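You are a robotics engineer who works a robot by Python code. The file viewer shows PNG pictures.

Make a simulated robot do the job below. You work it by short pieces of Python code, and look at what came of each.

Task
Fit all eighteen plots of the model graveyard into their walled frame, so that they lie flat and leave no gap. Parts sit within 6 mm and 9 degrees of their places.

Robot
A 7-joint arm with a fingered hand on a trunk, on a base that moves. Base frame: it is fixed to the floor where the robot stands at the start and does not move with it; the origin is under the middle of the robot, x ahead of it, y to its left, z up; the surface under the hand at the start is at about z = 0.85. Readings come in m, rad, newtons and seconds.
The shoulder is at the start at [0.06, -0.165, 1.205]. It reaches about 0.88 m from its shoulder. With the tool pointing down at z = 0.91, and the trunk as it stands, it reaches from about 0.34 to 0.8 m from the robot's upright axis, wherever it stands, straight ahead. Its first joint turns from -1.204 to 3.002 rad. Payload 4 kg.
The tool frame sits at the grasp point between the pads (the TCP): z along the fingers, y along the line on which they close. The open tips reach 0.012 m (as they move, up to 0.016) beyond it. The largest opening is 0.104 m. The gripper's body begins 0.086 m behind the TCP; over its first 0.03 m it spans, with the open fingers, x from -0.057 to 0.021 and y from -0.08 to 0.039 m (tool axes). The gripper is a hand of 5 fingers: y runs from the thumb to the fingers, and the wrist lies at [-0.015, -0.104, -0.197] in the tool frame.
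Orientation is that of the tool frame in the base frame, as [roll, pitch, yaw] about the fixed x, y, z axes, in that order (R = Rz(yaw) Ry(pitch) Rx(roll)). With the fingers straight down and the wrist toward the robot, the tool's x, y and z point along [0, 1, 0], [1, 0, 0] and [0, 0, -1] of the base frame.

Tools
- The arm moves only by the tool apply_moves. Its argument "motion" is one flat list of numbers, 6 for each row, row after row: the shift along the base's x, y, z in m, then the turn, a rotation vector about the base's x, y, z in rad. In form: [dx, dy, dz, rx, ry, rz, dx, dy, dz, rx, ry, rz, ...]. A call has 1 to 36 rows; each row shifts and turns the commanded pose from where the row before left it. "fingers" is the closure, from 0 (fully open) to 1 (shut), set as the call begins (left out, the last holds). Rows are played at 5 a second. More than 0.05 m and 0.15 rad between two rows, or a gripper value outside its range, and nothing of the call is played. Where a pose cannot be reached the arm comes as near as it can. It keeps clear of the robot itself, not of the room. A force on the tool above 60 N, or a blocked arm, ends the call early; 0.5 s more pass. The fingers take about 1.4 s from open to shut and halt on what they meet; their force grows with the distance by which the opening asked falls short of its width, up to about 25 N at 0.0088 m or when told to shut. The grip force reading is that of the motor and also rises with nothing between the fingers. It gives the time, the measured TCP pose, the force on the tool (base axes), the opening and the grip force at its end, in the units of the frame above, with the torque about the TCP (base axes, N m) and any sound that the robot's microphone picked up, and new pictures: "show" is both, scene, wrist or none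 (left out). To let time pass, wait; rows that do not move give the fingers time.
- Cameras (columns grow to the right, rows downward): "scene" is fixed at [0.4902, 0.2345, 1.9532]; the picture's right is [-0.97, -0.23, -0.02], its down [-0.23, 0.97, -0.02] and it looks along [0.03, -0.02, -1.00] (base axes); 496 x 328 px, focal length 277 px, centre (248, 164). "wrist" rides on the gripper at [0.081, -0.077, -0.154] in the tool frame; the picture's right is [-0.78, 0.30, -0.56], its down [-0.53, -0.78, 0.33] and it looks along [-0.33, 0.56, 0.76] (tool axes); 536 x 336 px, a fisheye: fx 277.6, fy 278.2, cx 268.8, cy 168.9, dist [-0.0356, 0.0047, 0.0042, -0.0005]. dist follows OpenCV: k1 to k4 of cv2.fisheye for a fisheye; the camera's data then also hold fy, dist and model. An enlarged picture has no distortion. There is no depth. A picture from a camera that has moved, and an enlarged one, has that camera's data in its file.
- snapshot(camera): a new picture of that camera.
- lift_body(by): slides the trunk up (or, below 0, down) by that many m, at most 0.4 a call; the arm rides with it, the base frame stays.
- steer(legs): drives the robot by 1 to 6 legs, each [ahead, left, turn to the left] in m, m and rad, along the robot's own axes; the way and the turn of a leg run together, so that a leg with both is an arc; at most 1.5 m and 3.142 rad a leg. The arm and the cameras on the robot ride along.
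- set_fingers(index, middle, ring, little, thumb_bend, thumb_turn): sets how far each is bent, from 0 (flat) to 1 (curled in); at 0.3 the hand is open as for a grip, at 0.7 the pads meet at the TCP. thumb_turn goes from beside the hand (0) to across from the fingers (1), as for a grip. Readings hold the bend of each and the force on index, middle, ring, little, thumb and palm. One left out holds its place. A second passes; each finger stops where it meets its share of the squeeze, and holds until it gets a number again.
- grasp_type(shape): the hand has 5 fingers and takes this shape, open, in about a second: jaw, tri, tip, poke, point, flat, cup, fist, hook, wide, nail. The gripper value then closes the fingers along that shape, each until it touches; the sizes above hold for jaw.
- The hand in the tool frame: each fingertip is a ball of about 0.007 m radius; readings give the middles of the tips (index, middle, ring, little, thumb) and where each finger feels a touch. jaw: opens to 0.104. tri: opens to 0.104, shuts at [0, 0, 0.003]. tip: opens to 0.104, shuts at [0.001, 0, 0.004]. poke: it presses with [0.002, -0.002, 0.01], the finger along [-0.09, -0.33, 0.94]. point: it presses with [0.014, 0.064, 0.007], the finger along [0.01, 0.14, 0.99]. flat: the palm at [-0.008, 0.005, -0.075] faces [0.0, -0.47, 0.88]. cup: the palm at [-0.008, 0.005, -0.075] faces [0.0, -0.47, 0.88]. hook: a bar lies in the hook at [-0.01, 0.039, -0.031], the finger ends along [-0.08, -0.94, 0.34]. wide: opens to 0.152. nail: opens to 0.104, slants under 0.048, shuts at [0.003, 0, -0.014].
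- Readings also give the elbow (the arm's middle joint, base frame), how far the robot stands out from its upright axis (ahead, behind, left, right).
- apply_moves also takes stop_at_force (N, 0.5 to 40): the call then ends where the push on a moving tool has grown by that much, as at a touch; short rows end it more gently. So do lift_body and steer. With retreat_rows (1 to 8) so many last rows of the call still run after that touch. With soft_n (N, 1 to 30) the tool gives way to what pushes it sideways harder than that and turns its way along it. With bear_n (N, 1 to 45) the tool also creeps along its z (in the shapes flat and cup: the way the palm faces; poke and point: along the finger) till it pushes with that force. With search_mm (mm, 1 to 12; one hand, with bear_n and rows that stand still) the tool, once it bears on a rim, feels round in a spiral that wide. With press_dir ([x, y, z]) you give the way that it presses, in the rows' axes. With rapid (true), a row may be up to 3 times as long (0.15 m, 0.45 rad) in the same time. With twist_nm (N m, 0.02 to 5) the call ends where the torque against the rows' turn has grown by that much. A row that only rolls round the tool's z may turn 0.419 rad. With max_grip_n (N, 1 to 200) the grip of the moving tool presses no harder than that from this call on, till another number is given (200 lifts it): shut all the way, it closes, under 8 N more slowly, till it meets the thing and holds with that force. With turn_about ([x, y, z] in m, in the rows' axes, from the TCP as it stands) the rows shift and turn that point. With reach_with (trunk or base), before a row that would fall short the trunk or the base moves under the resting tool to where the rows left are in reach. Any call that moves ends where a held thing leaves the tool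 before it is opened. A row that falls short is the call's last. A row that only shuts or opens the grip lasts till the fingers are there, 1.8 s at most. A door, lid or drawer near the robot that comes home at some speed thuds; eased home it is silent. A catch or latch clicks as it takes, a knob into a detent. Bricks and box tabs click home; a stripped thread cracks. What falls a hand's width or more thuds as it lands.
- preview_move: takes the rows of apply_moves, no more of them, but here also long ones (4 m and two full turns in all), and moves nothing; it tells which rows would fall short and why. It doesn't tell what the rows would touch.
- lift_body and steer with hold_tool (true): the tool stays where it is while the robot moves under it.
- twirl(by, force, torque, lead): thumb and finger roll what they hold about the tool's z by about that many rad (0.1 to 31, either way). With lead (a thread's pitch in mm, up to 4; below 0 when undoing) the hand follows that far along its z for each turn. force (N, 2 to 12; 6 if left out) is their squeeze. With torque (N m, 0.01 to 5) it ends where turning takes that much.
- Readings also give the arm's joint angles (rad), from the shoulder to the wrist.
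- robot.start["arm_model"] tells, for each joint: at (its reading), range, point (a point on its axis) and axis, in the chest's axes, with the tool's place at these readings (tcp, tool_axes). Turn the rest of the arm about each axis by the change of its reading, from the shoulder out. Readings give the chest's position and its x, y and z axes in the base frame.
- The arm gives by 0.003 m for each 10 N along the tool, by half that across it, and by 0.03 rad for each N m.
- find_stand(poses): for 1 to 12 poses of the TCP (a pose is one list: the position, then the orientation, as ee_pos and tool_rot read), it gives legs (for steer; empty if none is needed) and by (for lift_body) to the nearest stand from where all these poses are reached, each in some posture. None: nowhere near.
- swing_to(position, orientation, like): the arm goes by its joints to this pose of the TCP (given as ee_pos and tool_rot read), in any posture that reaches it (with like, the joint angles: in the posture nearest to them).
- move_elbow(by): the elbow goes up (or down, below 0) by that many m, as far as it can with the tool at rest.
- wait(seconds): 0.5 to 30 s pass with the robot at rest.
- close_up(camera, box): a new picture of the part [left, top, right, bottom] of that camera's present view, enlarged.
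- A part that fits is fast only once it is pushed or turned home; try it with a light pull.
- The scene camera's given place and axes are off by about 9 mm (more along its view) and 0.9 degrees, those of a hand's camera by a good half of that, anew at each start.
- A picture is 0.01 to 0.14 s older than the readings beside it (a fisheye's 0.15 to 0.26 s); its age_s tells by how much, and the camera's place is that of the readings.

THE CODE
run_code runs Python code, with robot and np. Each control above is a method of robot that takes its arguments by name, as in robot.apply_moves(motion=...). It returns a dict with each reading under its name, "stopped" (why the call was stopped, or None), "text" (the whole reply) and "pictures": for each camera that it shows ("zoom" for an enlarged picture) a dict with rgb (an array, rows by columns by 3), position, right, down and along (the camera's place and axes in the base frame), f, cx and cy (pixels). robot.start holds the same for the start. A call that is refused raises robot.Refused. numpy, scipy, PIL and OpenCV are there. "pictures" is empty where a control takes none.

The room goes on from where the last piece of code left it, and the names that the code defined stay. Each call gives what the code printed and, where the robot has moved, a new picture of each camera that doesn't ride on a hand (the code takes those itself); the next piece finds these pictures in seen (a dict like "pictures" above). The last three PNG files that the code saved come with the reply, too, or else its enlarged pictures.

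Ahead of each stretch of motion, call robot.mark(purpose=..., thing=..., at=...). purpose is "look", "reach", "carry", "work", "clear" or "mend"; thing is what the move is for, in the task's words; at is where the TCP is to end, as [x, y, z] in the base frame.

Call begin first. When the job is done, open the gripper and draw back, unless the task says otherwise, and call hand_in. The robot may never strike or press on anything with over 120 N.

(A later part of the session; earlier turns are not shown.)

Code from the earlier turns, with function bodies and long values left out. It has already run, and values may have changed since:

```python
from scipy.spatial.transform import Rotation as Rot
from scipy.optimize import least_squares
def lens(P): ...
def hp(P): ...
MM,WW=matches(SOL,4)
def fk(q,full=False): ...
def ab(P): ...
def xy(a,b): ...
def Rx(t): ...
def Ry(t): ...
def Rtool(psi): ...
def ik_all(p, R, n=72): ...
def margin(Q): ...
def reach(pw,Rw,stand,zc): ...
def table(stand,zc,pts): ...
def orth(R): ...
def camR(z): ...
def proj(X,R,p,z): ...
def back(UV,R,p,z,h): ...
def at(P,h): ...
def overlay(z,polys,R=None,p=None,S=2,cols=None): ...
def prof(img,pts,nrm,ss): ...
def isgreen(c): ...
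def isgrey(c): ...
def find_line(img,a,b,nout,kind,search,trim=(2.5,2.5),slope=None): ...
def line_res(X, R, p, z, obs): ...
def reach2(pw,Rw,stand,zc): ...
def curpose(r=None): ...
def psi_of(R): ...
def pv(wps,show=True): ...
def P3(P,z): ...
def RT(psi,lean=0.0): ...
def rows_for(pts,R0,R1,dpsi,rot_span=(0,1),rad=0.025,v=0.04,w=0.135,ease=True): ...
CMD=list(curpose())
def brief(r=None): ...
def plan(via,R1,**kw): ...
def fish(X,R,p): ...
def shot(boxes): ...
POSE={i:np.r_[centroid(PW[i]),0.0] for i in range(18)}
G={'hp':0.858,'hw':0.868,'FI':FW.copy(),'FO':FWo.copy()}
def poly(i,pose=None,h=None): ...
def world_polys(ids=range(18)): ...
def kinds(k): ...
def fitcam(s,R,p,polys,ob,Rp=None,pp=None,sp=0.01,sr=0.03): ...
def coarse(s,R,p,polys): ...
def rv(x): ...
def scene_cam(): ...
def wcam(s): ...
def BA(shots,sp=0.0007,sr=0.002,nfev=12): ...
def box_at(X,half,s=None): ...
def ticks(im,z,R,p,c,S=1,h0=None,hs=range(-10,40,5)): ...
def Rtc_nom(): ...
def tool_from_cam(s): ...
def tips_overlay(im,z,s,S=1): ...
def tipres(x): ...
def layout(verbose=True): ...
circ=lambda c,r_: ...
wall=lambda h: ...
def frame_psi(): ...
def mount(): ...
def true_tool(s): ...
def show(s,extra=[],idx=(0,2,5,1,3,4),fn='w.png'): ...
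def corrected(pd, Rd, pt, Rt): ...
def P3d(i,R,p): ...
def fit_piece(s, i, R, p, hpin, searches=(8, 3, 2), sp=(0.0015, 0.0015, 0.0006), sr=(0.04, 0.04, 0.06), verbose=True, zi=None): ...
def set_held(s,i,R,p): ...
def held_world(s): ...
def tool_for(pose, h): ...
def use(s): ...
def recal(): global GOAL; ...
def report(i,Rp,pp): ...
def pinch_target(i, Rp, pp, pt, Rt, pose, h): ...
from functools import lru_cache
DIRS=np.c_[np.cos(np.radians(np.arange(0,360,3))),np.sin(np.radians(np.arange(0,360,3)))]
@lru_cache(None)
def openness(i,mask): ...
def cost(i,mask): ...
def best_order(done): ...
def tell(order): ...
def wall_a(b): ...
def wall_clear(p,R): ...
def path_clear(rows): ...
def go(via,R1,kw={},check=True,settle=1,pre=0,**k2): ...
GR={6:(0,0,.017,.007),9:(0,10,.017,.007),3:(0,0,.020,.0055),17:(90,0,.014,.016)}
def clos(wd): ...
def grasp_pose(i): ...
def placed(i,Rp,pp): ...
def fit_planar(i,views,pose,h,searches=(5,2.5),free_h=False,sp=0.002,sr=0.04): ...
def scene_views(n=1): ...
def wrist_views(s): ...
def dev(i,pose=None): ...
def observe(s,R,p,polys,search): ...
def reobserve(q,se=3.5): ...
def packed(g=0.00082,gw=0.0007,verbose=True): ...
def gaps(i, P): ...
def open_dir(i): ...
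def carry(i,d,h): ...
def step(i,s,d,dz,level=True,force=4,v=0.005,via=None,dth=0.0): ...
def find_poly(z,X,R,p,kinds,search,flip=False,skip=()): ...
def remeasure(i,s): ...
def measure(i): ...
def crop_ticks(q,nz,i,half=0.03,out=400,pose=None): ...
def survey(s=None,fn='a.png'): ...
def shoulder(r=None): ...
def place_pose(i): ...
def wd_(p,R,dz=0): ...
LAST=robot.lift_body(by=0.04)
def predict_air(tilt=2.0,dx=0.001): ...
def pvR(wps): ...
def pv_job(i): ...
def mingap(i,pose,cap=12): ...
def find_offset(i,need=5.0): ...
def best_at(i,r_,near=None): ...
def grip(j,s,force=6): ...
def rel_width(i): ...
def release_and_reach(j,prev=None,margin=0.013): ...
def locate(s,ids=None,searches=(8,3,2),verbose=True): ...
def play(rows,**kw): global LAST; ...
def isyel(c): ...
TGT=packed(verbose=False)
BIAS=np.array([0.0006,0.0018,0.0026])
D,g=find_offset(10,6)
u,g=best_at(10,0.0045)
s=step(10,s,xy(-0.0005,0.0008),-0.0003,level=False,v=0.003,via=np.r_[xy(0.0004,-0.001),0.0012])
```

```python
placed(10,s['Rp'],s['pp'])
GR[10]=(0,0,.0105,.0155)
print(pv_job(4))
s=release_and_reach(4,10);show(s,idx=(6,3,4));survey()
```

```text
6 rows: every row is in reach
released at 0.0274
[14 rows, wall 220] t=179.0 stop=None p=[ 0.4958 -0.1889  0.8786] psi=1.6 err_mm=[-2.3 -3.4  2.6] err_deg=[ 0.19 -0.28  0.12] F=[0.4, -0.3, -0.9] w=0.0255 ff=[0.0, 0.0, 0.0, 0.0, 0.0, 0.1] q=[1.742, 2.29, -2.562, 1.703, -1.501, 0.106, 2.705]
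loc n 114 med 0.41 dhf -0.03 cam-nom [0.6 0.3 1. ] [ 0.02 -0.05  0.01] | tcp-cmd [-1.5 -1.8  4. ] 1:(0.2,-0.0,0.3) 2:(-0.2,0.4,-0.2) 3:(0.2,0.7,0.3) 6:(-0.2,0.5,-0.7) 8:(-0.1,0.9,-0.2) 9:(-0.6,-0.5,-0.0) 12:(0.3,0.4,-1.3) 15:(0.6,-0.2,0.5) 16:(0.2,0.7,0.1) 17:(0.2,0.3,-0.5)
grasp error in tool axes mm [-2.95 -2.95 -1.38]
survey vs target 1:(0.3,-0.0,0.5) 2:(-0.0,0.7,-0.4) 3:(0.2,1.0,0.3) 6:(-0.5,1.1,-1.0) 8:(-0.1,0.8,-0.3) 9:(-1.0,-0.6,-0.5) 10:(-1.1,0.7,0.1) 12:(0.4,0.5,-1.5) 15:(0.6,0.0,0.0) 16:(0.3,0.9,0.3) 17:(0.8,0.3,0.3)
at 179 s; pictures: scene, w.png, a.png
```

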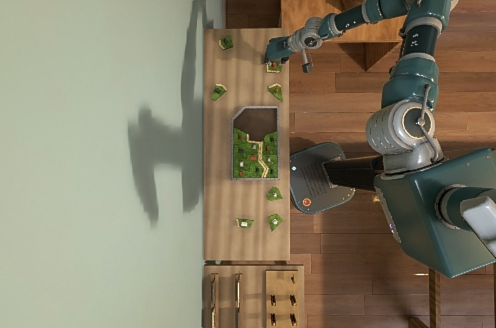

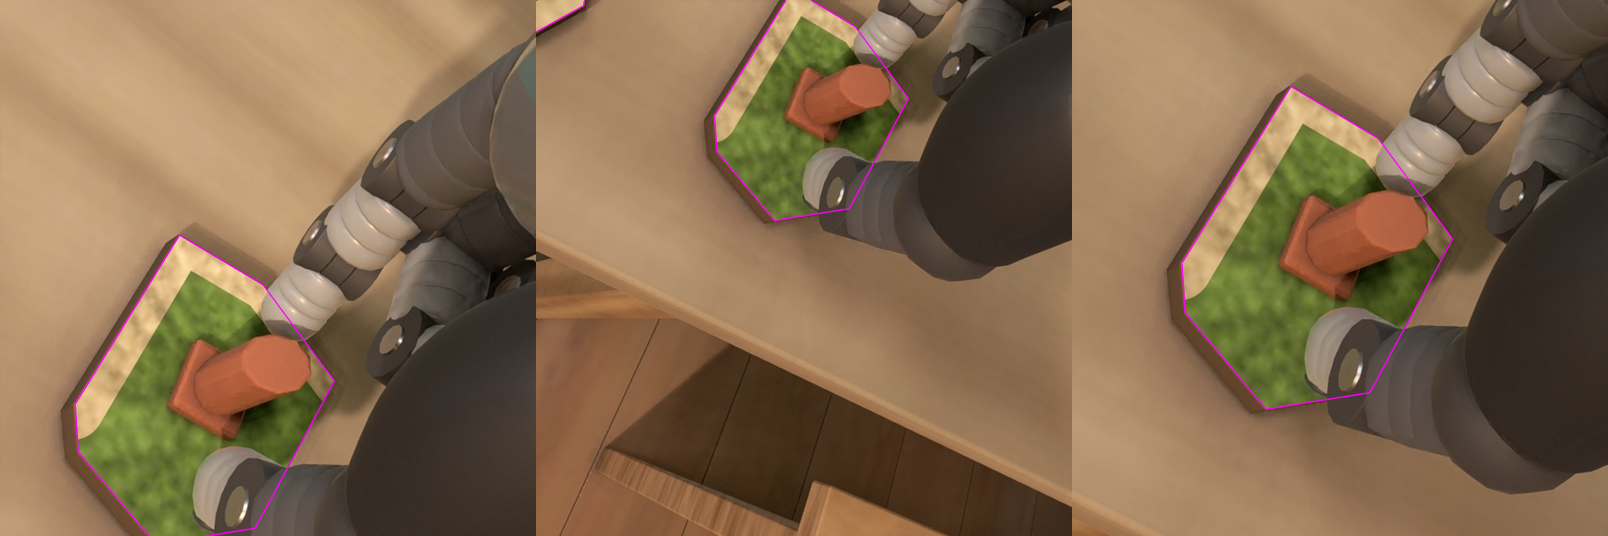

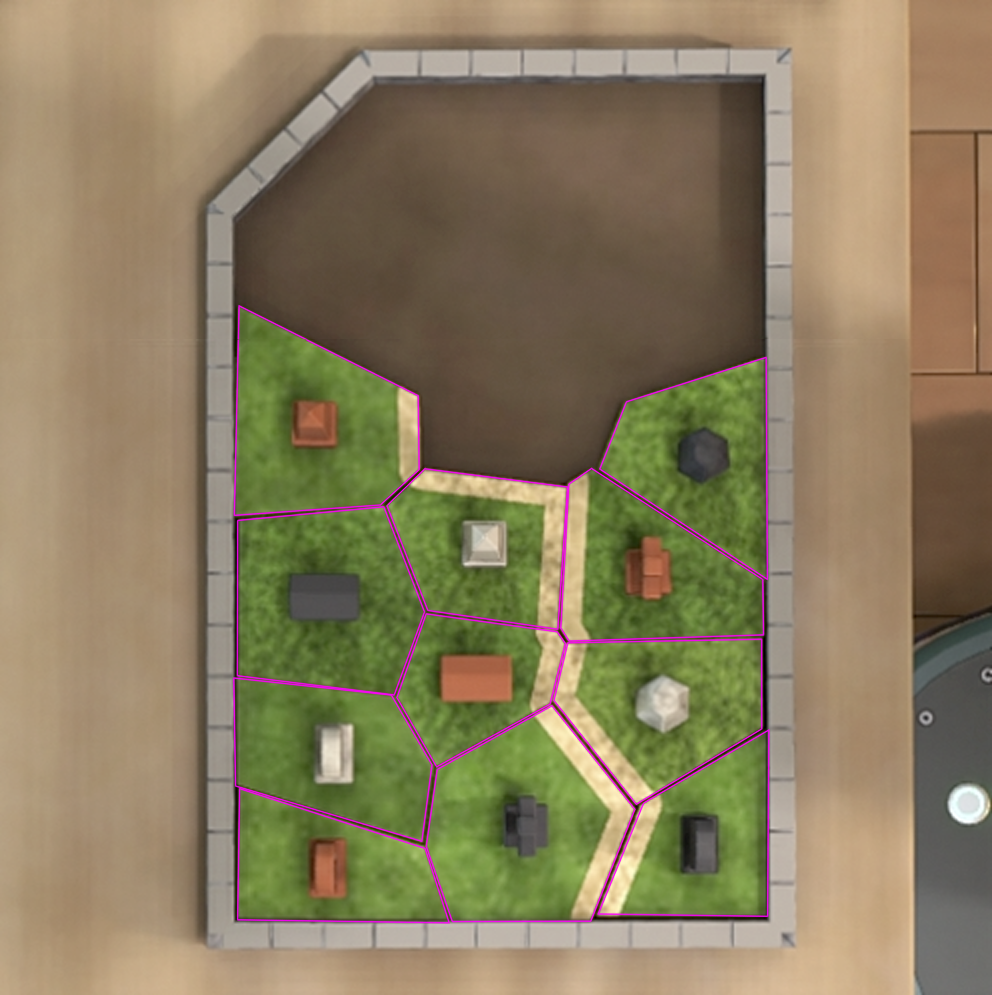

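```python
s['use']=True;print(LAST['elbow'])
s=grip(4,s,force=7)
predict_air(1.5,0.0005)
D,g=find_offset(4,5.5);print(ab(D),g)
s=carry(4,D,G['hf']+0.006)
```

```text
[0.1819, -0.2487, 1.3154]
t=182.0 stop=None p=[ 0.4981 -0.1832  0.8788] psi=1.6 err_mm=[-2.1 -1.3  4.2] err_deg=[ 0.19 -0.28  0.12] F=[0.5, 0.0, -0.1] w=0.0086 ff=[6.1, 0.0, 0.0, 0.0, 6.2, 0.1] q=[1.784, 2.323, -2.55, 1.721, -1.698, 0.155, 2.866]
[0.0011, 0.0114, 0.0042] [0.0001, -0.0114, 0.003] [[-0.0004, 0.0068, 0.004], None, None, None, [0.0004, -0.0043, 0.0025]]
loc n 68 med 0.37 dhf 0.0 cam-nom [-0.3 -0.2  0.1] [ 0.04 -0.11 -0.01] | tcp-cmd [-0.7  1.5  4.2] 
grasp error mm [ 3.    1.59 -0.19]
piece 4 edges [1, 2, 3, 4, 5] of 7 n 36 med 0.41 max 1.3 drot [ 0.04  1.56 -1.18] dp [3.51 1.12 0.71] sd [0.25 0.12 0.08] [0.06 0.07 0.16]
[-0.005  -0.0214] 5.788227892751852
planned gap 5.788227892751852
Traceback (most recent call last):
  File "code85", line 6, in <module>
    s=carry(4,D,G['hf']+0.006)
  File "code37", line 40, in carry
    go([P3(CMD[0],zt),P3(pc,zt),pc],Rd,rot_span=(0.035,0.035),settle=2,rad=0.018)
    ~~^^^^^^^^^^^^^^^^^^^^^^^^^^^^^^^^^^^^^^^^^^^^^^^^^^^^^^^^^^^^^^^^^^^^^^^^^^^
  File "code33", line 19, in go
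    if 'every row is in reach' not in o['text']: raise RuntimeError(o['text'])
                                                 ^^^^^^^^^^^^^^^^^^^^^^^^^^^^^
RuntimeError: would fall short: row 4, 5, 6, 7, 8, 9 (row 4: joint 2, 7 at its end (1 is at the shoulder); short by 0.033 m and 0.017 rad; another posture of the arm reaches the last pose; with reach_with the robot looks for a place from which the rows are in reach)
fingertips at the last pose, as now bent (base frame): [[0.512, 0.08, 0.893], [0.498, 0.066, 0.948], [0.498, 0.05, 0.956], [0.499, 0.039, 0.963], [0.491, 0.074, 0.892]]
at 182 s; pictures: scene, g.png
```

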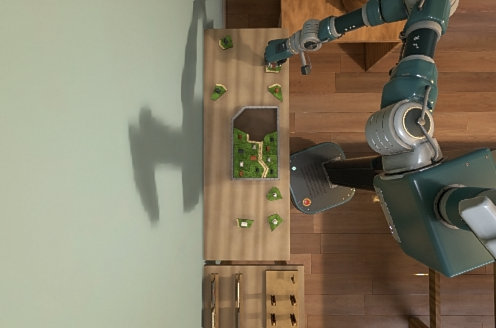

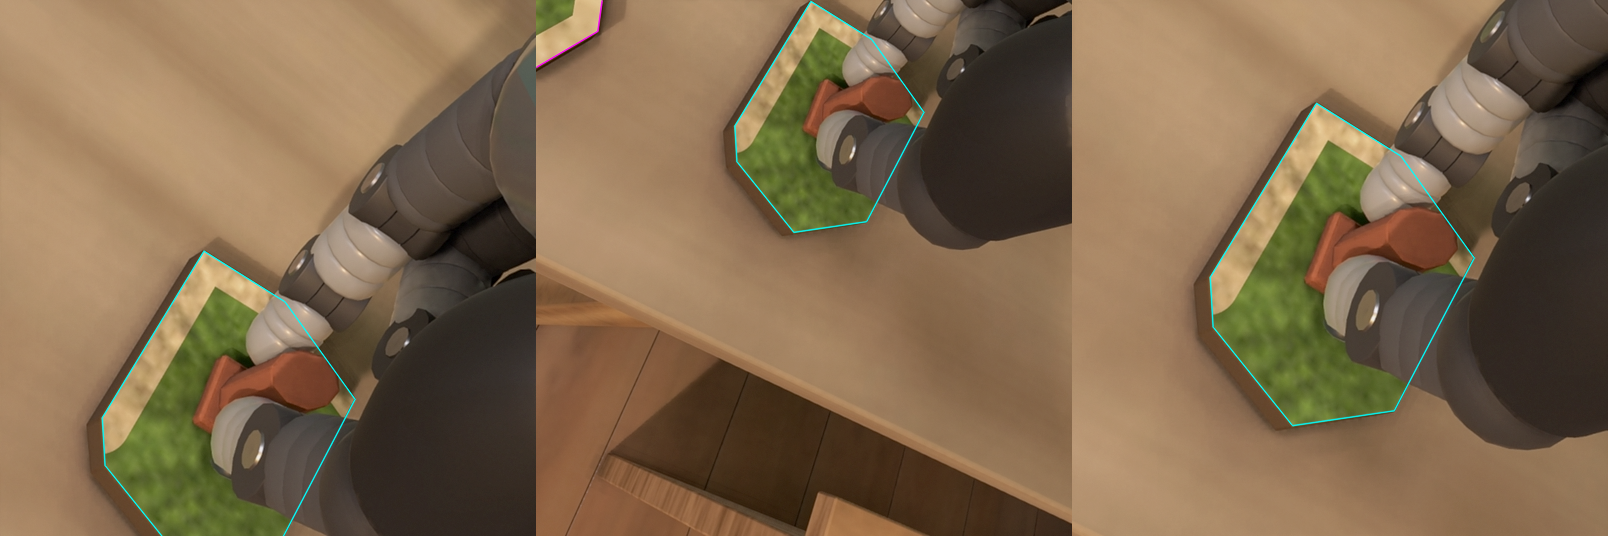

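```python
def chest(): return np.array(LAST['chest position']),orth(np.array(LAST['chest axes']).T)
def jac(q):
    p,R,P,A=fk(q,True);return p,R,np.vstack([np.cross(A,p-P).T,A.T]),P
def swivel(q,sgn,steps=60,ds=0.05):
    q=np.array(q,float);p0,R0,_,_=jac(q);out=[];prev=None;cp,cR=chest()
    for k in range(steps):
        p,R,J,P=jac(q);n=np.linalg.svd(J)[2][-1]
        if prev is None:
            e=(fk(q+1e-4*n,True)[2][3]-P[3])[2];n=n*np.sign(e)*sgn
        else: n=n*np.sign(n@prev)
        prev=n;q=q+ds*n
        for it in range(3):
            p,R,J,P=jac(q);q=q+np.linalg.pinv(J)@np.r_[p0-p,Rot.from_matrix(R0@R.T).as_rotvec()]
        out.append((q.copy(),cp+cR@P[3]))
    return out
for sg in (-1,1):
    for q,e in swivel(LAST['joint angles'],sg,70 if sg<0 else 30)[::5]: print(sg,np.round(q,2),np.round(e,3),round(margin(q[None])[0],2))
```

```text
-1 [ 1.81  2.35 -2.54  1.72 -1.7   0.18  2.84] [ 0.165 -0.249  1.296] 0.02
-1 [ 1.92  2.46 -2.48  1.72 -1.74  0.34  2.76] [ 0.136 -0.234  1.263] 0.08
-1 [ 2.04  2.58 -2.42  1.72 -1.79  0.49  2.68] [ 0.113 -0.213  1.227] -0.01
-1 [ 2.15  2.68 -2.34  1.72 -1.86  0.64  2.61] [ 0.099 -0.188  1.191] -0.12
-1 [ 2.27  2.78 -2.25  1.72 -1.92  0.78  2.53] [ 0.092 -0.158  1.155] -0.21
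-1 [ 2.39  2.86 -2.16  1.72 -2.    0.93  2.46] [ 0.094 -0.125  1.122] -0.3
-1 [ 2.52  2.94 -2.06  1.72 -2.07  1.06  2.38] [ 0.105 -0.091  1.093] -0.37
-1 [ 2.65  3.   -1.95  1.72 -2.16  1.19  2.29] [ 0.122 -0.057  1.069] -0.43
-1 [ 2.78  3.04 -1.84  1.72 -2.25  1.31  2.2 ] [ 0.146 -0.024  1.05 ] -0.48
-1 [ 2.92  3.07 -1.72  1.72 -2.34  1.42  2.1 ] [0.175 0.006 1.037] -0.5
-1 [ 3.05  3.08 -1.61  1.72 -2.45  1.51  1.99] [0.209 0.032 1.03 ] -0.52
-1 [ 3.18  3.08 -1.49  1.72 -2.56  1.6   1.88] [0.245 0.055 1.029] -0.51
-1 [ 3.31  3.06 -1.38  1.72 -2.68  1.66  1.76] [0.282 0.073 1.034] -0.5
-1 [ 3.44  3.03 -1.28  1.72 -2.8   1.72  1.64] [0.32  0.086 1.045] -0.47
1 [ 1.76  2.3  -2.56  1.72 -1.7   0.13  2.89] [ 0.177 -0.253  1.308] 0.01
1 [ 1.7   2.24 -2.58  1.72 -1.81  0.05  3.07] [ 0.196 -0.256  1.324] -0.06
1 [ 1.68  2.22 -2.58  1.72 -1.97  0.03  3.25] [ 0.201 -0.257  1.328] -0.25
1 [ 1.67  2.21 -2.59  1.72 -2.15  0.02  3.43] [ 0.203 -0.257  1.329] -0.43
1 [ 1.67  2.21 -2.59  1.72 -2.32  0.01  3.61] [ 0.204 -0.257  1.33 ] -0.61
1 [ 1.67  2.21 -2.59  1.72 -2.5   0.01  3.79] [ 0.205 -0.258  1.331] -0.78
at 182 s; pictures: none, as the robot has not moved
```

```python
def rows_multi(wps,v=0.04,w=0.13):
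    # smooth rows through several (position, orientation) waypoints
    from scipy.interpolate import PchipInterpolator
    P=np.array([CMD[0]]+[x[0] for x in wps]);Rs_=[CMD[1]]+[x[1] for x in wps]
    ps=np.radians([psi_of(R) for R in Rs_]);rest=np.array([Rot.from_matrix(Rtool(np.degrees(a)).T@R).as_rotvec() for a,R in zip(ps,Rs_)])
    Y=np.c_[P,ps,rest];c=np.r_[0,np.cumsum(np.maximum(np.linalg.norm(np.diff(P,axis=0),axis=1)/v,np.linalg.norm(np.diff(Y[:,3:],axis=0),axis=1)/w)+1e-6)]
    f=PchipInterpolator(c,Y);t=np.linspace(0,c[-1],500);Z=f(t)
    cc=np.r_[0,np.cumsum(np.maximum(np.linalg.norm(np.diff(Z[:,:3],axis=0),axis=1)/v,np.linalg.norm(np.diff(Z[:,3:],axis=0),axis=1)/w)+1e-9)]
    n=int(np.ceil(cc[-1]+1.4));wt=np.ones(n);wt[0]=0.5;wt[-1]=0.35;wt[-2]=0.75
    rows=[];p,R=CMD[0],CMD[1]
    for x in np.cumsum(wt)/wt.sum()*cc[-1]:
        y=f(np.interp(x,cc,t));Rn=Rtool(np.degrees(y[3]))@rv(y[4:]);rows.append(np.r_[y[:3]-p,Rot.from_matrix(Rn@R.T).as_rotvec()]);p,R=y[:3],Rn
    return np.array(rows)
def pvrows(rows): return robot.preview_move(motion=[float(x) for x in np.array(rows)[:36].ravel()])['text'].split('\n')[0][:130]
pd,Rd=tool_for(TGT[4]+np.r_[D,0],G['hf']+0.006);pc=pd-BIAS;zt=0.945
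a0,b0=ab(CMD[0]);a1,b1=ab(pc);print(a0,b0,a1,b1)
for da in (0,0.05,0.1):
    for ps_,ln in ((0,0),(-25,0),(25,0),(0,15),(0,-15)):
        mid=P3(xy(a0+da*0.8+0.3*(a1-a0),b0+0.3*(b1-b0)),zt)
        rows=rows_multi([(P3(CMD[0],zt-0.02),CMD[1]),(mid,RT(ps_,ln)),(P3(pc,zt-0.015),Rd),(pc,Rd)])
        print(da,ps_,ln,len(rows),pvrows(rows))
```

```text
0.4455724451323744 -0.29107890386821034 0.5060251635335135 -0.04074835586082599
0 0 0 11 would fall short: row 4, 5, 6, 7, 8, 9 (row 4: joint 2, 7 at its end (1 is at the shoulder); short by 0.039 m and 0.017 rad; anoth
0 -25 0 12 would fall short: row 3, 4, 5, 6, 11, 12 (row 3: joint 2, 7 at its end (1 is at the shoulder); short by 0.01 m and 0.07 rad; anoth
0 25 0 12 would fall short: row 8, 9, 10, 12 (row 8: joint 2, 7 at its end (1 is at the shoulder); short by 0.019 m and 0.052 rad; another p
0 0 15 11 would fall short: row 3, 4, 5, 6, 7, 8 (row 3: joint 2, 7 at its end (1 is at the shoulder); short by 0.017 m and 0.07 rad; anothe
0 0 -15 11 every row is in reach
0.05 0 0 11 would fall short: row 4, 5, 6, 7, 8, 9 (row 4: joint 2, 7 at its end (1 is at the shoulder); short by 0.031 m and 0.017 rad; anoth
0.05 -25 0 12 would fall short: row 3, 4, 5, 6, 11, 12 (row 3: joint 2, 7 at its end (1 is at the shoulder); short by 0.011 m and 0.07 rad; anot
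0.05 25 0 12 would fall short: row 8, 9, 10, 11, 12 (row 8: joint 2, 7 at its end (1 is at the shoulder); short by 0.014 m and 0.035 rad; anoth
0.05 0 15 11 would fall short: row 3, 4, 5, 6, 7, 8 (row 3: joint 2, 7 at its end (1 is at the shoulder); short by 0.02 m and 0.07 rad; another
0.05 0 -15 11 every row is in reach
0.1 0 0 12 would fall short: row 5, 6, 7, 8, 9, 10 (row 5: joint 2, 7 at its end (1 is at the shoulder); short by 0.039 m and 0.017 rad; anot
0.1 -25 0 12 would fall short: row 3, 4, 5, 6, 11, 12 (row 3: joint 2, 7 at its end (1 is at the shoulder); short by 0.017 m and 0.087 rad; ano
0.1 25 0 12 would fall short: row 8, 9, 10, 11, 12 (row 8: joint 2, 7 at its end (1 is at the shoulder); short by 0.012 m and 0.035 rad; anoth
0.1 0 15 12 would fall short: row 3, 4, 5, 6, 7, 8, 9, 10 (row 3: joint 2, 7 at its end (1 is at the shoulder); short by 0.008 m and 0.017 rad
0.1 0 -15 12 every row is in reach
at 182 s; pictures: scene
```

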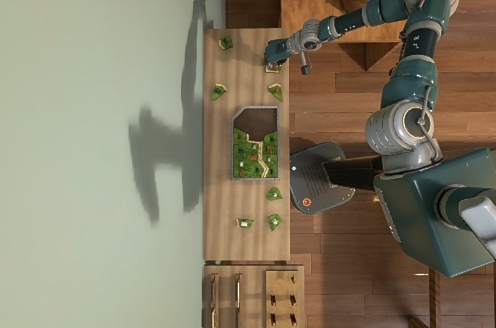

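```python
mid=P3(xy(a0+0.02+0.3*(a1-a0),b0+0.3*(b1-b0)),zt)
rows=rows_multi([(P3(CMD[0],zt-0.02),CMD[1]),(mid,RT(0,-15)),(P3(pc,zt-0.012),Rd),(pc,Rd)],v=0.035,w=0.10)
rows=np.vstack([rows,np.zeros((2,6))]);t_=pvrows(rows);print(len(rows),t_)
print(np.round(np.c_[ab(CMD[0]+np.cumsum(rows[:,:3],0)),CMD[0][2]+np.cumsum(rows[:,2])],3))
if 'every row' in t_:
    robot.mark(purpose='carry',thing='plot 4',at=[float(x) for x in tool_for(TGT[4],G['hf'])[0]])
    play(rows);brief();print(LAST['elbow']);s=measure(4)
```

```text
15 every row is in reach
[[ 0.446 -0.291  0.891]
 [ 0.446 -0.291  0.923]
 [ 0.456 -0.275  0.936]
 [ 0.468 -0.254  0.941]
 [ 0.481 -0.226  0.945]
 [ 0.488 -0.194  0.945]
 [ 0.493 -0.163  0.944]
 [ 0.497 -0.131  0.943]
 [ 0.501 -0.099  0.942]
 [ 0.504 -0.067  0.94 ]
 [ 0.506 -0.041  0.929]
 [ 0.506 -0.041  0.905]
 [ 0.506 -0.041  0.894]
 [ 0.506 -0.041  0.894]
 [ 0.506 -0.041  0.894]]
t=186.1 stop=None p=[0.5003 0.0743 0.8959] psi=1.2 err_mm=[-1.7 -1.3  2.4] err_deg=[ 0.02 -0.09  0.08] F=[0.1, 0.5, 0.0] w=0.0084 ff=[2.3, 0.0, 0.0, 0.0, 2.3, 0.0] q=[0.651, 1.477, -1.833, 2.206, -0.335, -0.984, 2.094]
[0.4194, -0.1844, 1.3251]
loc n 282 med 0.51 dhf -0.28 cam-nom [ 0.4  0.5 -0.5] [ 0.2  -0.01  0.09] | tcp-cmd [0.9 0.9 2.7] 1:(0.2,-0.0,0.4) 2:(-0.3,0.4,-0.5) 3:(0.2,0.7,0.2) 6:(-0.2,0.7,-0.7) 8:(-0.1,0.9,-0.2) 9:(-0.5,-0.3,0.1) 10:(-0.9,0.9,0.1) 12:(0.1,0.5,-1.4) 15:(0.6,-0.1,0.5) 16:(0.3,0.7,0.0) 17:(0.2,0.3,-0.4)
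piece 4 edges [1, 2, 3, 4, 5, 6] of 7 n 34 med 0.45 max 2.7 drot [ 0.25 -0.16 -1.23] dp [ 0.03 -0.83  0.11] sd [0.15 0.13 0.09] [0.07 0.06 0.18]
plot 4 vs target: a,b mm [ -4.92 -23.03] z 6.2 lowest 5.94 rot deg [ 0.42 -0.29 -0.96] gaps {}
at 186 s; pictures: scene, w.png
```

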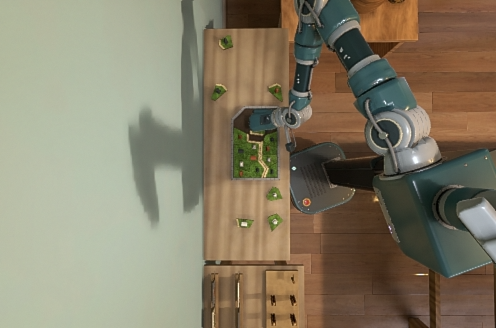

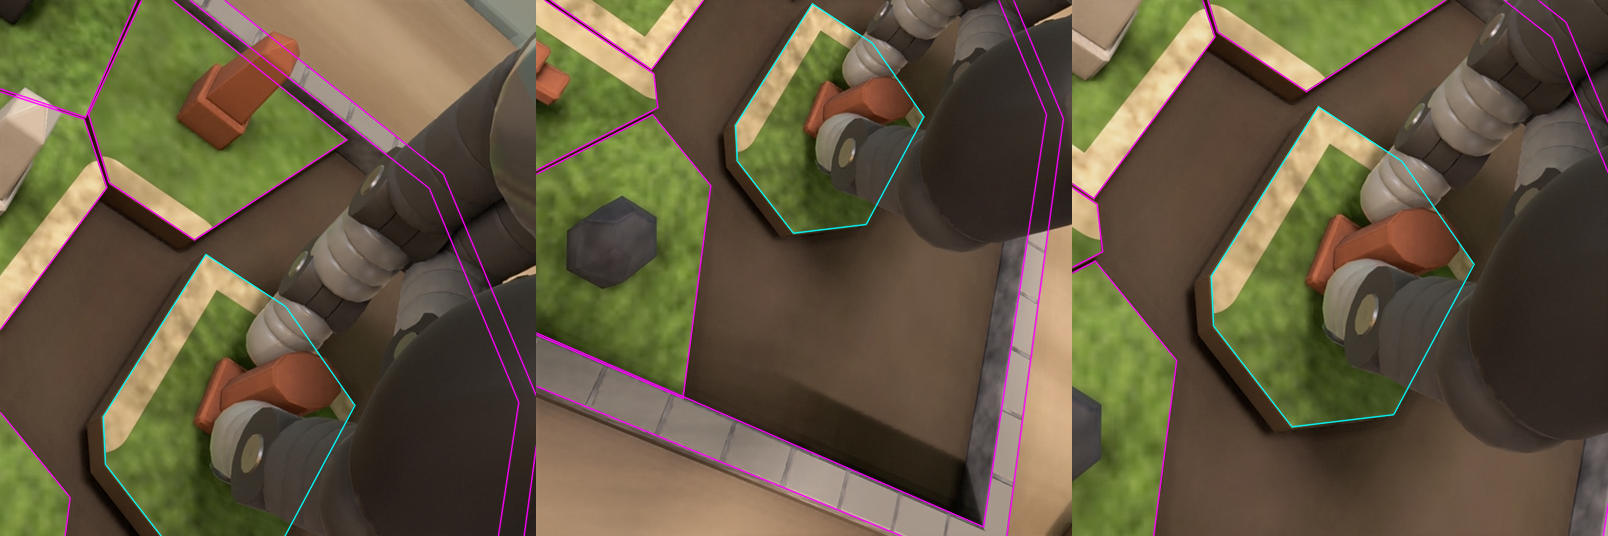

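```python
u,g=best_at(4,0.006);print(ab(u),g)
s=step(4,s,u,0.002,v=0.006)
```

```text
[-0.0017 -0.0058] 2.8712032820450983
[7 rows, wall 166] t=187.7 stop=None p=[0.5014 0.0954 0.8928] psi=1.9 err_mm=[0.1 2.2 3.5] err_deg=[-0.05  0.15 -0.21] F=[0.7, 0.3, 0.3] w=0.0084 ff=[2.3, 0.1, 0.0, 0.0, 2.4, 0.0] q=[0.663, 1.424, -1.815, 2.203, -0.276, -1.019, 2.044]
mean F [0.13, 0.39, -0.09]
loc n 336 med 0.57 dhf -0.36 cam-nom [-0.2 -0.1  0.9] [0.08 0.11 0.02] | tcp-cmd [1.3 1.7 3.4] 1:(0.1,0.0,0.2) 2:(-0.4,0.4,-0.6) 3:(0.2,0.7,0.2) 6:(-0.3,0.6,-0.8) 8:(-0.2,0.9,-0.2) 9:(-0.6,-0.4,0.0) 10:(-1.0,0.9,-0.0) 12:(0.1,0.6,-1.2) 15:(0.5,-0.1,0.3) 16:(0.2,0.7,0.0) 17:(0.1,0.3,-0.5)
piece 4 edges [1, 2, 3, 4, 5] of 7 n 36 med 0.55 max 2.7 drot [ 0.03  0.04 -0.05] dp [ 0.01 -0.01 -0.02] sd [0.3  0.12 0.09] [0.07 0.09 0.18]
plot 4 vs target: a,b mm [-1.18 -5.16] z 2.68 lowest 2.53 rot deg [-0.12  0.23 -0.54] gaps {1: 4.18, 10: 3.11, 12: 2.44}
at 188 s; pictures: scene, w.png
```

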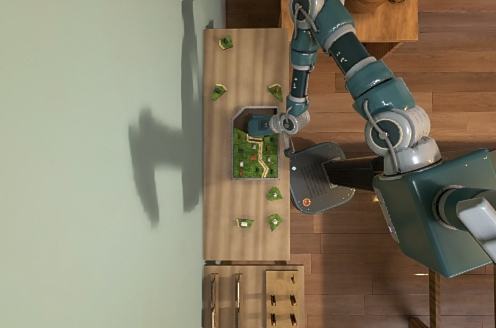

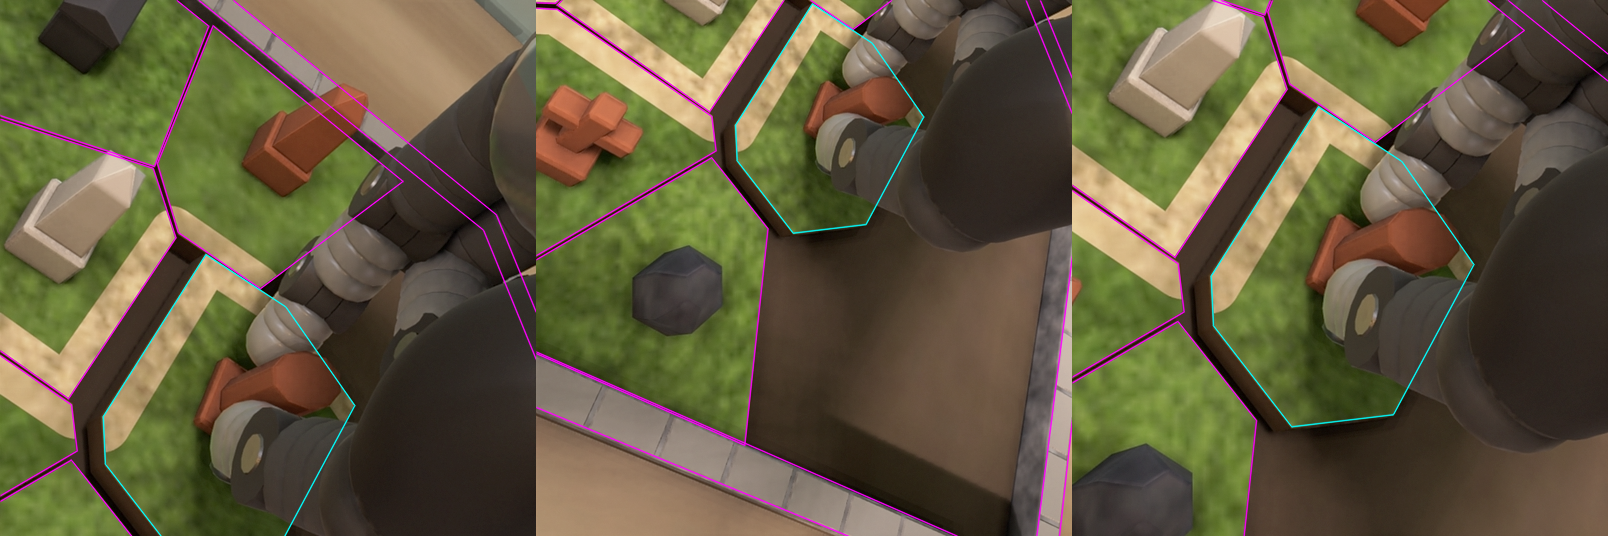

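```python
s=step(4,s,xy(-0.0002,0.0011),-0.0004,level=False,v=0.004,via=np.r_[xy(-0.0002,-0.001),0.0014])
```

```text
[6 rows, wall 166] t=189.1 stop=None p=[0.5008 0.0987 0.8884] psi=2.5 err_mm=[ 0.1 -0.8  2.2] err_deg=[-0.04  0.09 -0.17] F=[0.1, 0.1, -0.2] w=0.0084 ff=[2.6, 0.0, 0.0, 0.0, 2.4, 0.0] q=[0.661, 1.405, -1.812, 2.196, -0.272, -1.025, 2.037]
mean F [0.28, -0.14, 0.21]
loc n 346 med 0.5 dhf -0.34 cam-nom [-0.2  0.   0.7] [ 0.09 -0.08  0.03] | tcp-cmd [1.2 1.3 3.4] 1:(0.0,0.2,0.1) 2:(-0.4,0.4,-0.6) 3:(0.2,0.7,0.1) 6:(-0.3,0.5,-0.9) 8:(-0.2,0.9,-0.2) 9:(-0.5,-0.4,-0.0) 10:(-1.0,0.9,-0.1) 12:(0.0,0.5,-1.2) 15:(0.6,-0.0,0.4) 16:(0.2,0.7,-0.1) 17:(0.1,0.3,-0.5)
piece 4 edges [1, 2, 3, 4, 5] of 7 n 30 med 0.41 max 2.5 drot [ 0.69 -0.17  0.88] dp [ 0.03 -0.31  0.17] sd [0.35 0.16 0.11] [0.07 0.1  0.21]
plot 4 vs target: a,b mm [-0.44  0.56] z -0.22 lowest -0.5 rot deg [0.58 0.11 0.83] gaps {1: -0.11, 8: 0.7, 10: 1.62, 12: 1.28}
at 189 s; pictures: scene, w.png
```

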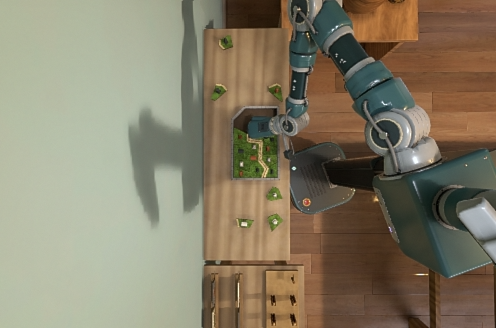

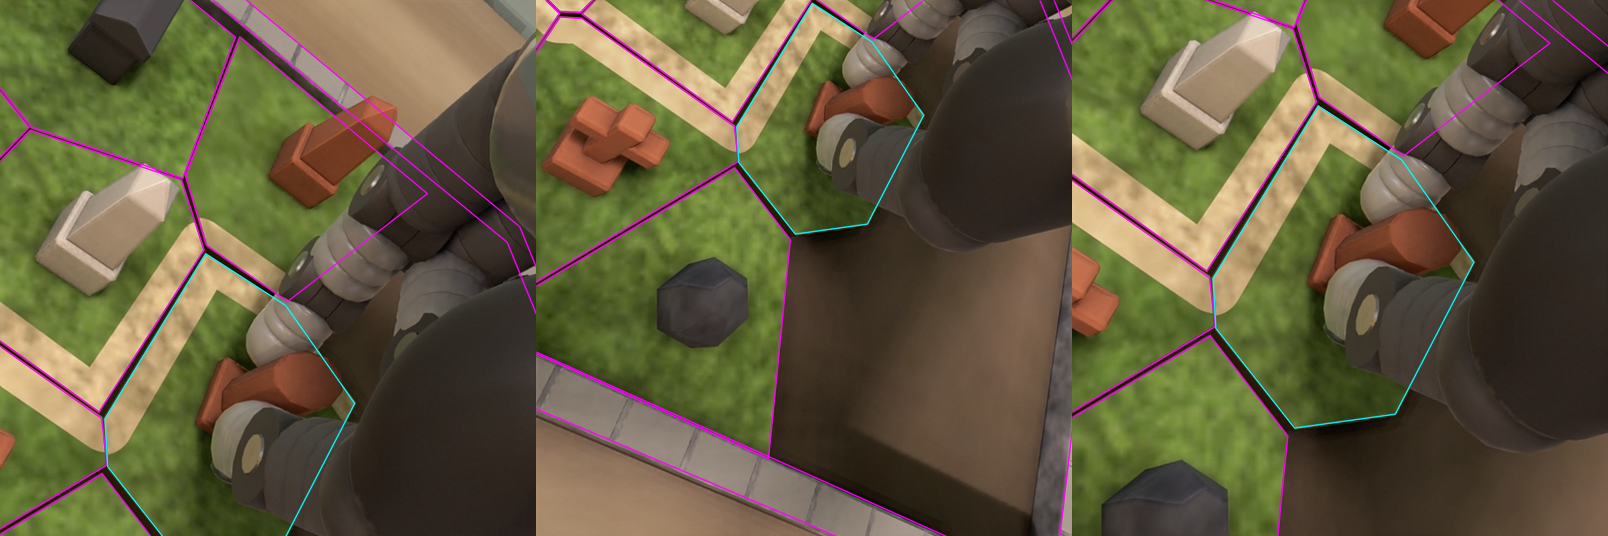

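```python
placed(4,s['Rp'],s['pp'])
import itertools
REST=[11,5,0,7,14,13]
def relayout(order,g=0.00055,gw=0.0005):
    # placed plots fixed; each remaining plot is packed against the earlier ones
    n,c=hp(G['FI']);rank={i:k for k,i in enumerate(order)};x0=np.concatenate([TGT[i] for i in order])
    def res(x):
        q={i:poly(i,POSE[i] if i not in rank else x[3*rank[i]:3*rank[i]+3])[:,:2] for i in range(18)};H={i:hp(q[i]) for i in q};r=[]
        wt=lambda i:1.0 if i not in rank else (1.0 if rank[i]<len(order)-1 else 0.15)
        for i,k,j,l in MM:
            if i not in rank and j not in rank: continue
            w=min(1,lens(q[i])[k]/0.02)*min(wt(i),wt(j))
            for (a,ka,b,kb) in ((i,k,j,l),(j,l,i,k)):
                P=q[b][[kb,(kb+1)%len(q[b])]];r+=list((P@H[a][0][ka]-H[a][1][ka]-g)*w*0.7)
        for i,k,w in WW:
            if i in rank: P=q[i][[k,(k+1)%len(q[i])]];r+=list((c[w]-P@n[w]-gw)*min(1,lens(q[i])[k]/0.02)*wt(i))
        return np.array(r)*1000
    o=least_squares(res,x0,x_scale=1e-3);return {i:o.x[3*rank[i]:3*rank[i]+3].copy() for i in order}
@lru_cache(None)
def ins_clear(i,before,last):
    T=LAY[last];P0=poly(i,T[i])[:,:2];n,c=hp(G['FI'])
    obst=[poly(j,T[j])[:,:2] for j in before]+[poly(j)[:,:2] for j in (4,10,12)]
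    offs=np.array([r_*u for r_ in (0,0.0005,0.001,0.002,0.004,0.008,0.012,0.016,0.022,0.03) for u in DIRS[::2]])
    def gp(offs):
        g=(c[None]-(P0@n.T).max(0)[None]-offs@n.T).min(1);nA,cA=hp(P0)
        for B in obst:
            nB,cB=hp(B);g=np.minimum(g,np.maximum(((B@nA.T).min(0)-cA-offs@nA.T).max(1),((P0@nB.T).min(0)-cB+offs@nB.T).max(1)))
        return g*1000
    g=gp(offs);ok=np.min([gp(offs*t) for t in (0.2,0.4,0.6,0.8)],0)>min(0.3,g[0]-0.05)
    return float(min(np.where(ok,g,-9).max(),5))
LAY={last:relayout([k for k in REST if k!=last]+[last]) for last in REST}
res=[]
for p_ in itertools.permutations(REST):
    v=[ins_clear(i,frozenset(p_[:k]),p_[-1]) for k,i in enumerate(p_)];res.append((sum(1/max(x,0.1)**2 for x in v),p_,np.round(v,1)))
res.sort(key=lambda x:x[0])
for r_ in res[:14]: print(r_)
for r_ in res:
    if r_[1] in ((11,5,0,7,14,13),(11,5,7,14,0,13)): print(r_)
for l in (13,0,14,7): print(l,' '.join(dev(i,LAY[l][i]) for i in REST))
```

```text
(1.7443858683917268, (11, 5, 14, 0, 13, 7), array([5. , 2.3, 1.5, 5. , 1.7, 1.2]))
(1.7443858683917268, (11, 14, 5, 0, 13, 7), array([5. , 1.5, 2.3, 5. , 1.7, 1.2]))
(1.7443858683917268, (5, 11, 14, 0, 13, 7), array([2.3, 5. , 1.5, 5. , 1.7, 1.2]))
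(2.038107230372091, (5, 7, 13, 14, 0, 11), array([2.1, 1.5, 5. , 5. , 1.3, 1.2]))
(2.082297355844148, (11, 5, 0, 14, 13, 7), array([5. , 2.3, 5. , 1.1, 1.7, 1.2]))
(2.082297355844148, (5, 11, 0, 14, 13, 7), array([2.3, 5. , 5. , 1.1, 1.7, 1.2]))
(2.11713147552142, (7, 5, 13, 14, 0, 11), array([5. , 1.2, 5. , 5. , 1.3, 1.2]))
(2.11713147552142, (7, 13, 5, 14, 0, 11), array([5. , 5. , 1.2, 5. , 1.3, 1.2]))
(2.11713147552142, (7, 13, 14, 5, 0, 11), array([5. , 5. , 5. , 1.2, 1.3, 1.2]))
(2.1452601824483635, (5, 7, 13, 0, 14, 11), array([2.1, 1.5, 5. , 3.8, 1.2, 1.2]))
(2.164686685934589, (11, 14, 13, 7, 0, 5), array([5. , 1.5, 5. , 3. , 1.3, 1. ]))
(2.2061223806258843, (14, 13, 7, 5, 0, 11), array([5. , 5. , 2.8, 1.2, 1.3, 1.2]))
(2.2061223806258843, (13, 7, 5, 14, 0, 11), array([5. , 2.8, 1.2, 5. , 1.3, 1.2]))
(2.2061223806258843, (13, 7, 14, 5, 0, 11), array([5. , 2.8, 5. , 1.2, 1.3, 1.2]))
(2.2389187757182287, (11, 5, 0, 7, 14, 13), array([5. , 2.3, 5. , 1.3, 1.3, 1.1]))
(2.82660853819258, (11, 5, 7, 14, 0, 13), array([5. , 2.3, 1.5, 1.6, 1. , 1.1]))
13 11:(-0.4,1.5,-0.1) 5:(0.0,1.2,-0.2) 0:(0.1,2.0,-0.0) 7:(0.0,0.4,0.1) 14:(-0.0,0.4,-0.2) 13:(0.0,0.9,0.1)
0 11:(-0.8,1.7,-0.4) 5:(0.1,1.1,-0.2) 0:(-0.0,0.8,0.1) 7:(0.2,0.1,0.2) 14:(0.3,0.1,-0.2) 13:(0.2,-0.4,0.0)
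14 11:(-0.1,2.3,0.5) 5:(-0.0,1.2,-0.2) 0:(0.3,1.1,0.5) 7:(0.4,0.4,0.2) 14:(0.7,0.5,0.0) 13:(0.8,0.4,0.2)
7 11:(-0.5,1.5,-0.0) 5:(-0.3,2.2,-0.3) 0:(-0.2,1.3,0.3) 7:(-0.4,0.6,0.2) 14:(-0.1,0.4,-0.1) 13:(-0.6,0.5,0.2)
at 189 s; pictures: none, as the robot has not moved
```

```python
TGT.update(LAY[7])
for g_ in ((180,0,.023,.006),(180,10,.023,.006),(180,-10,.023,.006),(90,0,.024,.02)):
    GR[11]=g_;print(g_,round(psi_of(grasp_pose(11)[1])),wall_clear(*place_pose(11)),pv_job(11))
```

```text
(180, 0, 0.023, 0.006) 38 0.0991315667772934 8 rows: every row is in reach
(180, 10, 0.023, 0.006) 38 0.09926913237333346 8 rows: every row is in reach
(180, -10, 0.023, 0.006) 38 0.09899582352264902 8 rows: every row is in reach
(90, 0, 0.024, 0.02) -52 0.18730012467835833 8 rows: every row is in reach
at 189 s; pictures: scene
```

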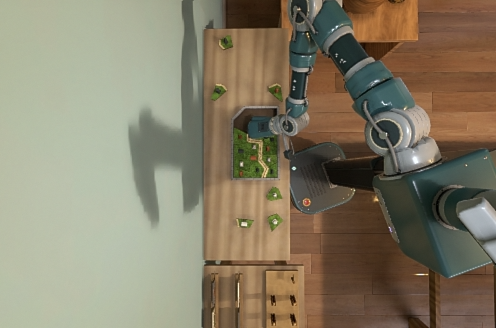

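```python
GR[11]=(180,0,.0225,.006)
s=release_and_reach(11,4);show(s,idx=(6,3,4));survey()
```

```text
released at 0.0214
[12 rows, wall 166] t=193.2 stop=None p=[0.3827 0.3081 0.8856] psi=38.2 err_mm=[-1.8  1.2  3.1] err_deg=[0.18 0.08 0.11] F=[0.5, 0.2, 0.1] w=0.0215 ff=[0.0, 0.0, 0.1, 0.0, 0.0, 0.0] q=[0.747, 0.885, -1.824, 2.201, -0.113, -1.127, 1.506]
loc n 92 med 0.85 dhf 0.01 cam-nom [-1.9 -0.4 -0.6] [-0.19 -0.12  0.02] | tcp-cmd [-0.4  1.9  3.5] 1:(0.0,0.2,0.1) 2:(-0.4,0.4,-0.6) 3:(0.1,0.8,0.2) 6:(-0.3,0.5,-0.9) 8:(-0.2,0.9,-0.2) 9:(-0.5,-0.5,0.1) 10:(-1.0,0.9,-0.1) 12:(0.0,0.5,-1.2) 15:(0.6,-0.1,0.4) 16:(0.2,0.7,-0.1) 17:(0.1,0.3,-0.5)
grasp error in tool axes mm [ 0.86 -0.54 -0.91]
survey vs target 1:(0.2,0.1,0.4) 2:(-0.0,0.7,-0.3) 3:(0.2,1.0,0.3) 4:(-0.1,0.5,0.8) 6:(-0.5,1.1,-1.0) 8:(-0.1,0.8,-0.2) 9:(-1.0,-0.6,-0.5) 10:(-0.9,0.7,0.1) 12:(0.4,0.5,-1.5) 15:(0.6,0.1,0.1) 16:(0.3,0.9,0.3) 17:(0.8,0.3,0.3)
at 193 s; pictures: scene, w.png, a.png
```

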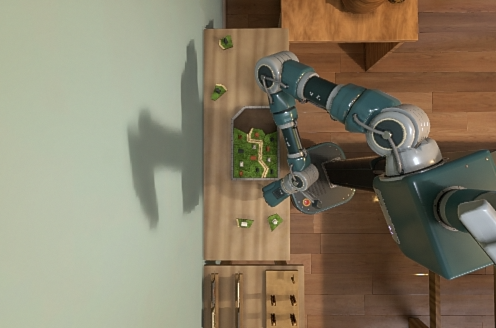

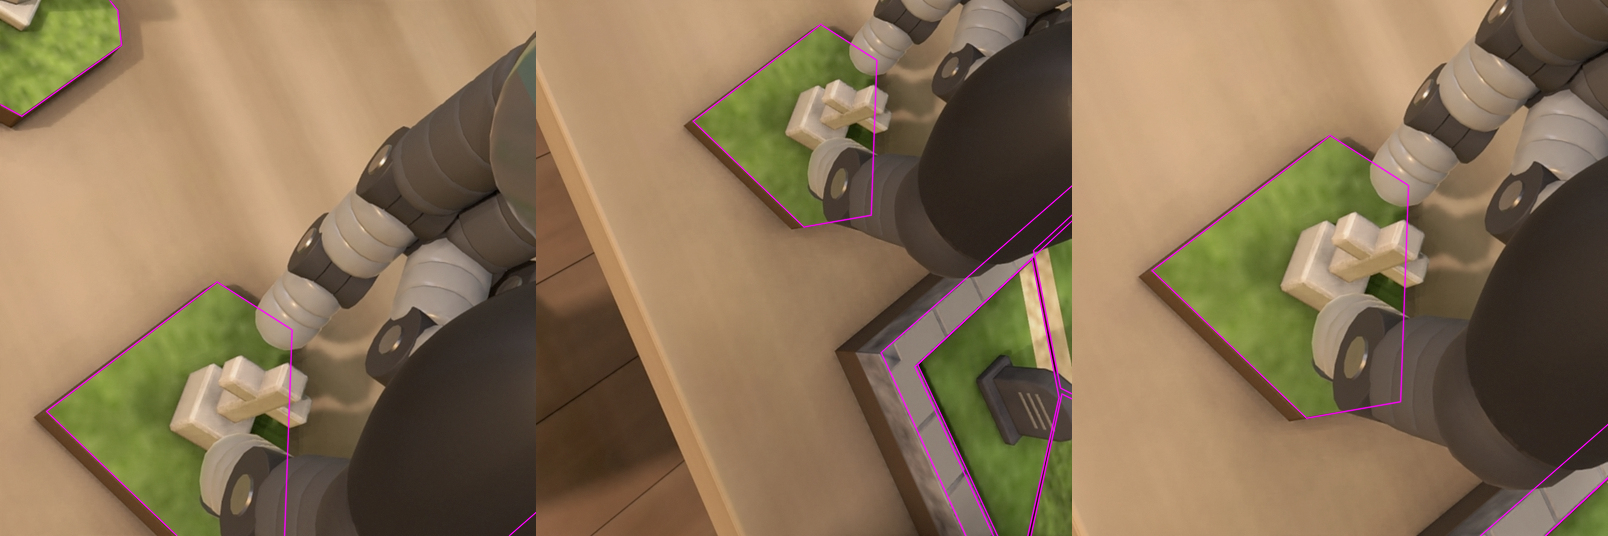

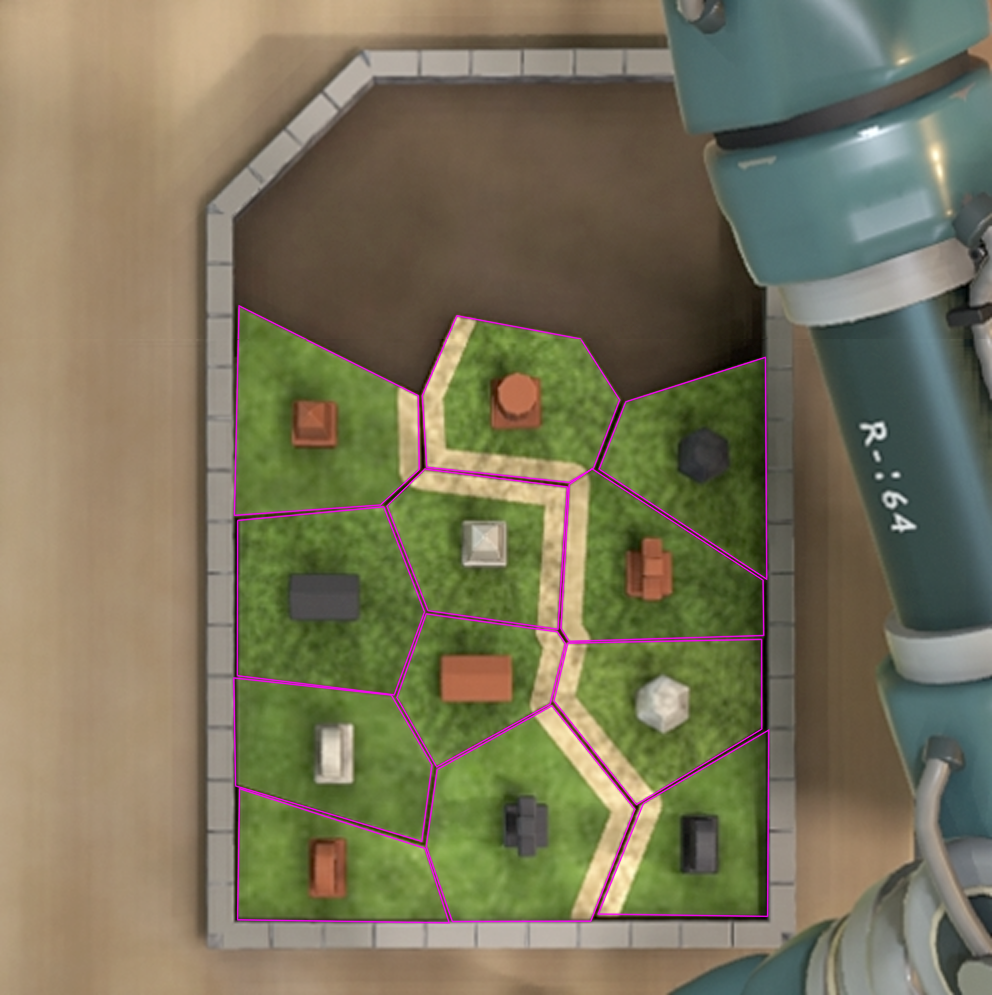

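```python
s['use']=True
s=grip(11,s,force=7)
predict_air(1.5,0.0005)
D,g=find_offset(11,7);print(ab(D),g)
s=carry(11,D,G['hf']+0.006)
```

```text
t=194.5 stop=None p=[0.383  0.3078 0.8858] psi=38.2 err_mm=[-1.5  0.9  3.3] err_deg=[ 0.11 -0.01  0.11] F=[-0.4, 0.1, -0.5] w=0.0038 ff=[5.7, 0.0, 0.0, 0.0, 5.7, 0.0] q=[0.749, 0.887, -1.824, 2.203, -0.113, -1.127, 1.506]
[0.0015, 0.0062, 0.0036] [0.0002, -0.0097, 0.0028] [[0.0012, 0.0031, 0.0039], None, None, None, [0.0001, -0.0048, 0.0028]]
loc n 58 med 0.48 dhf 0.0 cam-nom [-1.1 -1.2  0.7] [-0.    0.05  0.16] | tcp-cmd [0.1 1.7 4.7] 
grasp error mm [ 0.34 -0.38 -2.05]
piece 11 edges [0, 1, 2, 3] of 5 n 32 med 0.29 max 0.9 drot [0.59 0.05 2.08] dp [ 0.21 -0.93 -1.29] sd [0.2  0.21 0.06] [0.08 0.08 0.16]
[ 0.007 -0.023] 7.495805527338694
planned gap 7.495805527338694
[24 rows, wall 89] t=199.5 stop=None p=[0.4737 0.0358 0.9063] psi=177.8 err_mm=[1.  0.7 2.3] err_deg=[-0.24  0.31  0.02] F=[0.4, 0.1, -0.2] w=0.0016 ff=[6.5, 0.0, 0.1, 0.0, 6.5, 0.0] q=[1.312, 1.299, -2.143, 1.773, 1.854, -1.25, -2.452]
loc n 148 med 0.15 dhf 0.12 cam-nom [ 0.6 -1.2  1.5] [-0.03  0.04  0.07] | tcp-cmd [2.3 0.8 3.7] 1:(0.2,-0.0,0.3) 2:(-0.3,0.4,-0.2) 3:(0.2,1.0,0.3) 4:(-0.3,0.5,1.1) 6:(-0.5,1.1,-1.0) 8:(-0.0,0.9,-0.2) 9:(-1.0,-0.6,-0.5) 10:(-0.7,0.8,0.1) 12:(0.2,0.7,-1.2) 15:(0.6,0.1,0.1) 16:(0.3,0.9,0.2) 17:(0.8,0.3,0.3)
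piece 11 edges [0, 1, 2, 3] of 5 n 32 med 0.26 max 0.9 drot [ 0.22 -3.17  2.04] dp [-0.13 -0.42  0.6 ] sd [0.23 0.11 0.06] [0.05 0.1  0.16]
plot 11 vs target: a,b mm [  9.41 -25.05] z 7.7 lowest 6.03 rot deg [-0.01 -2.97  2.05] gaps {}
at 200 s; pictures: scene, g.png, w.png
```

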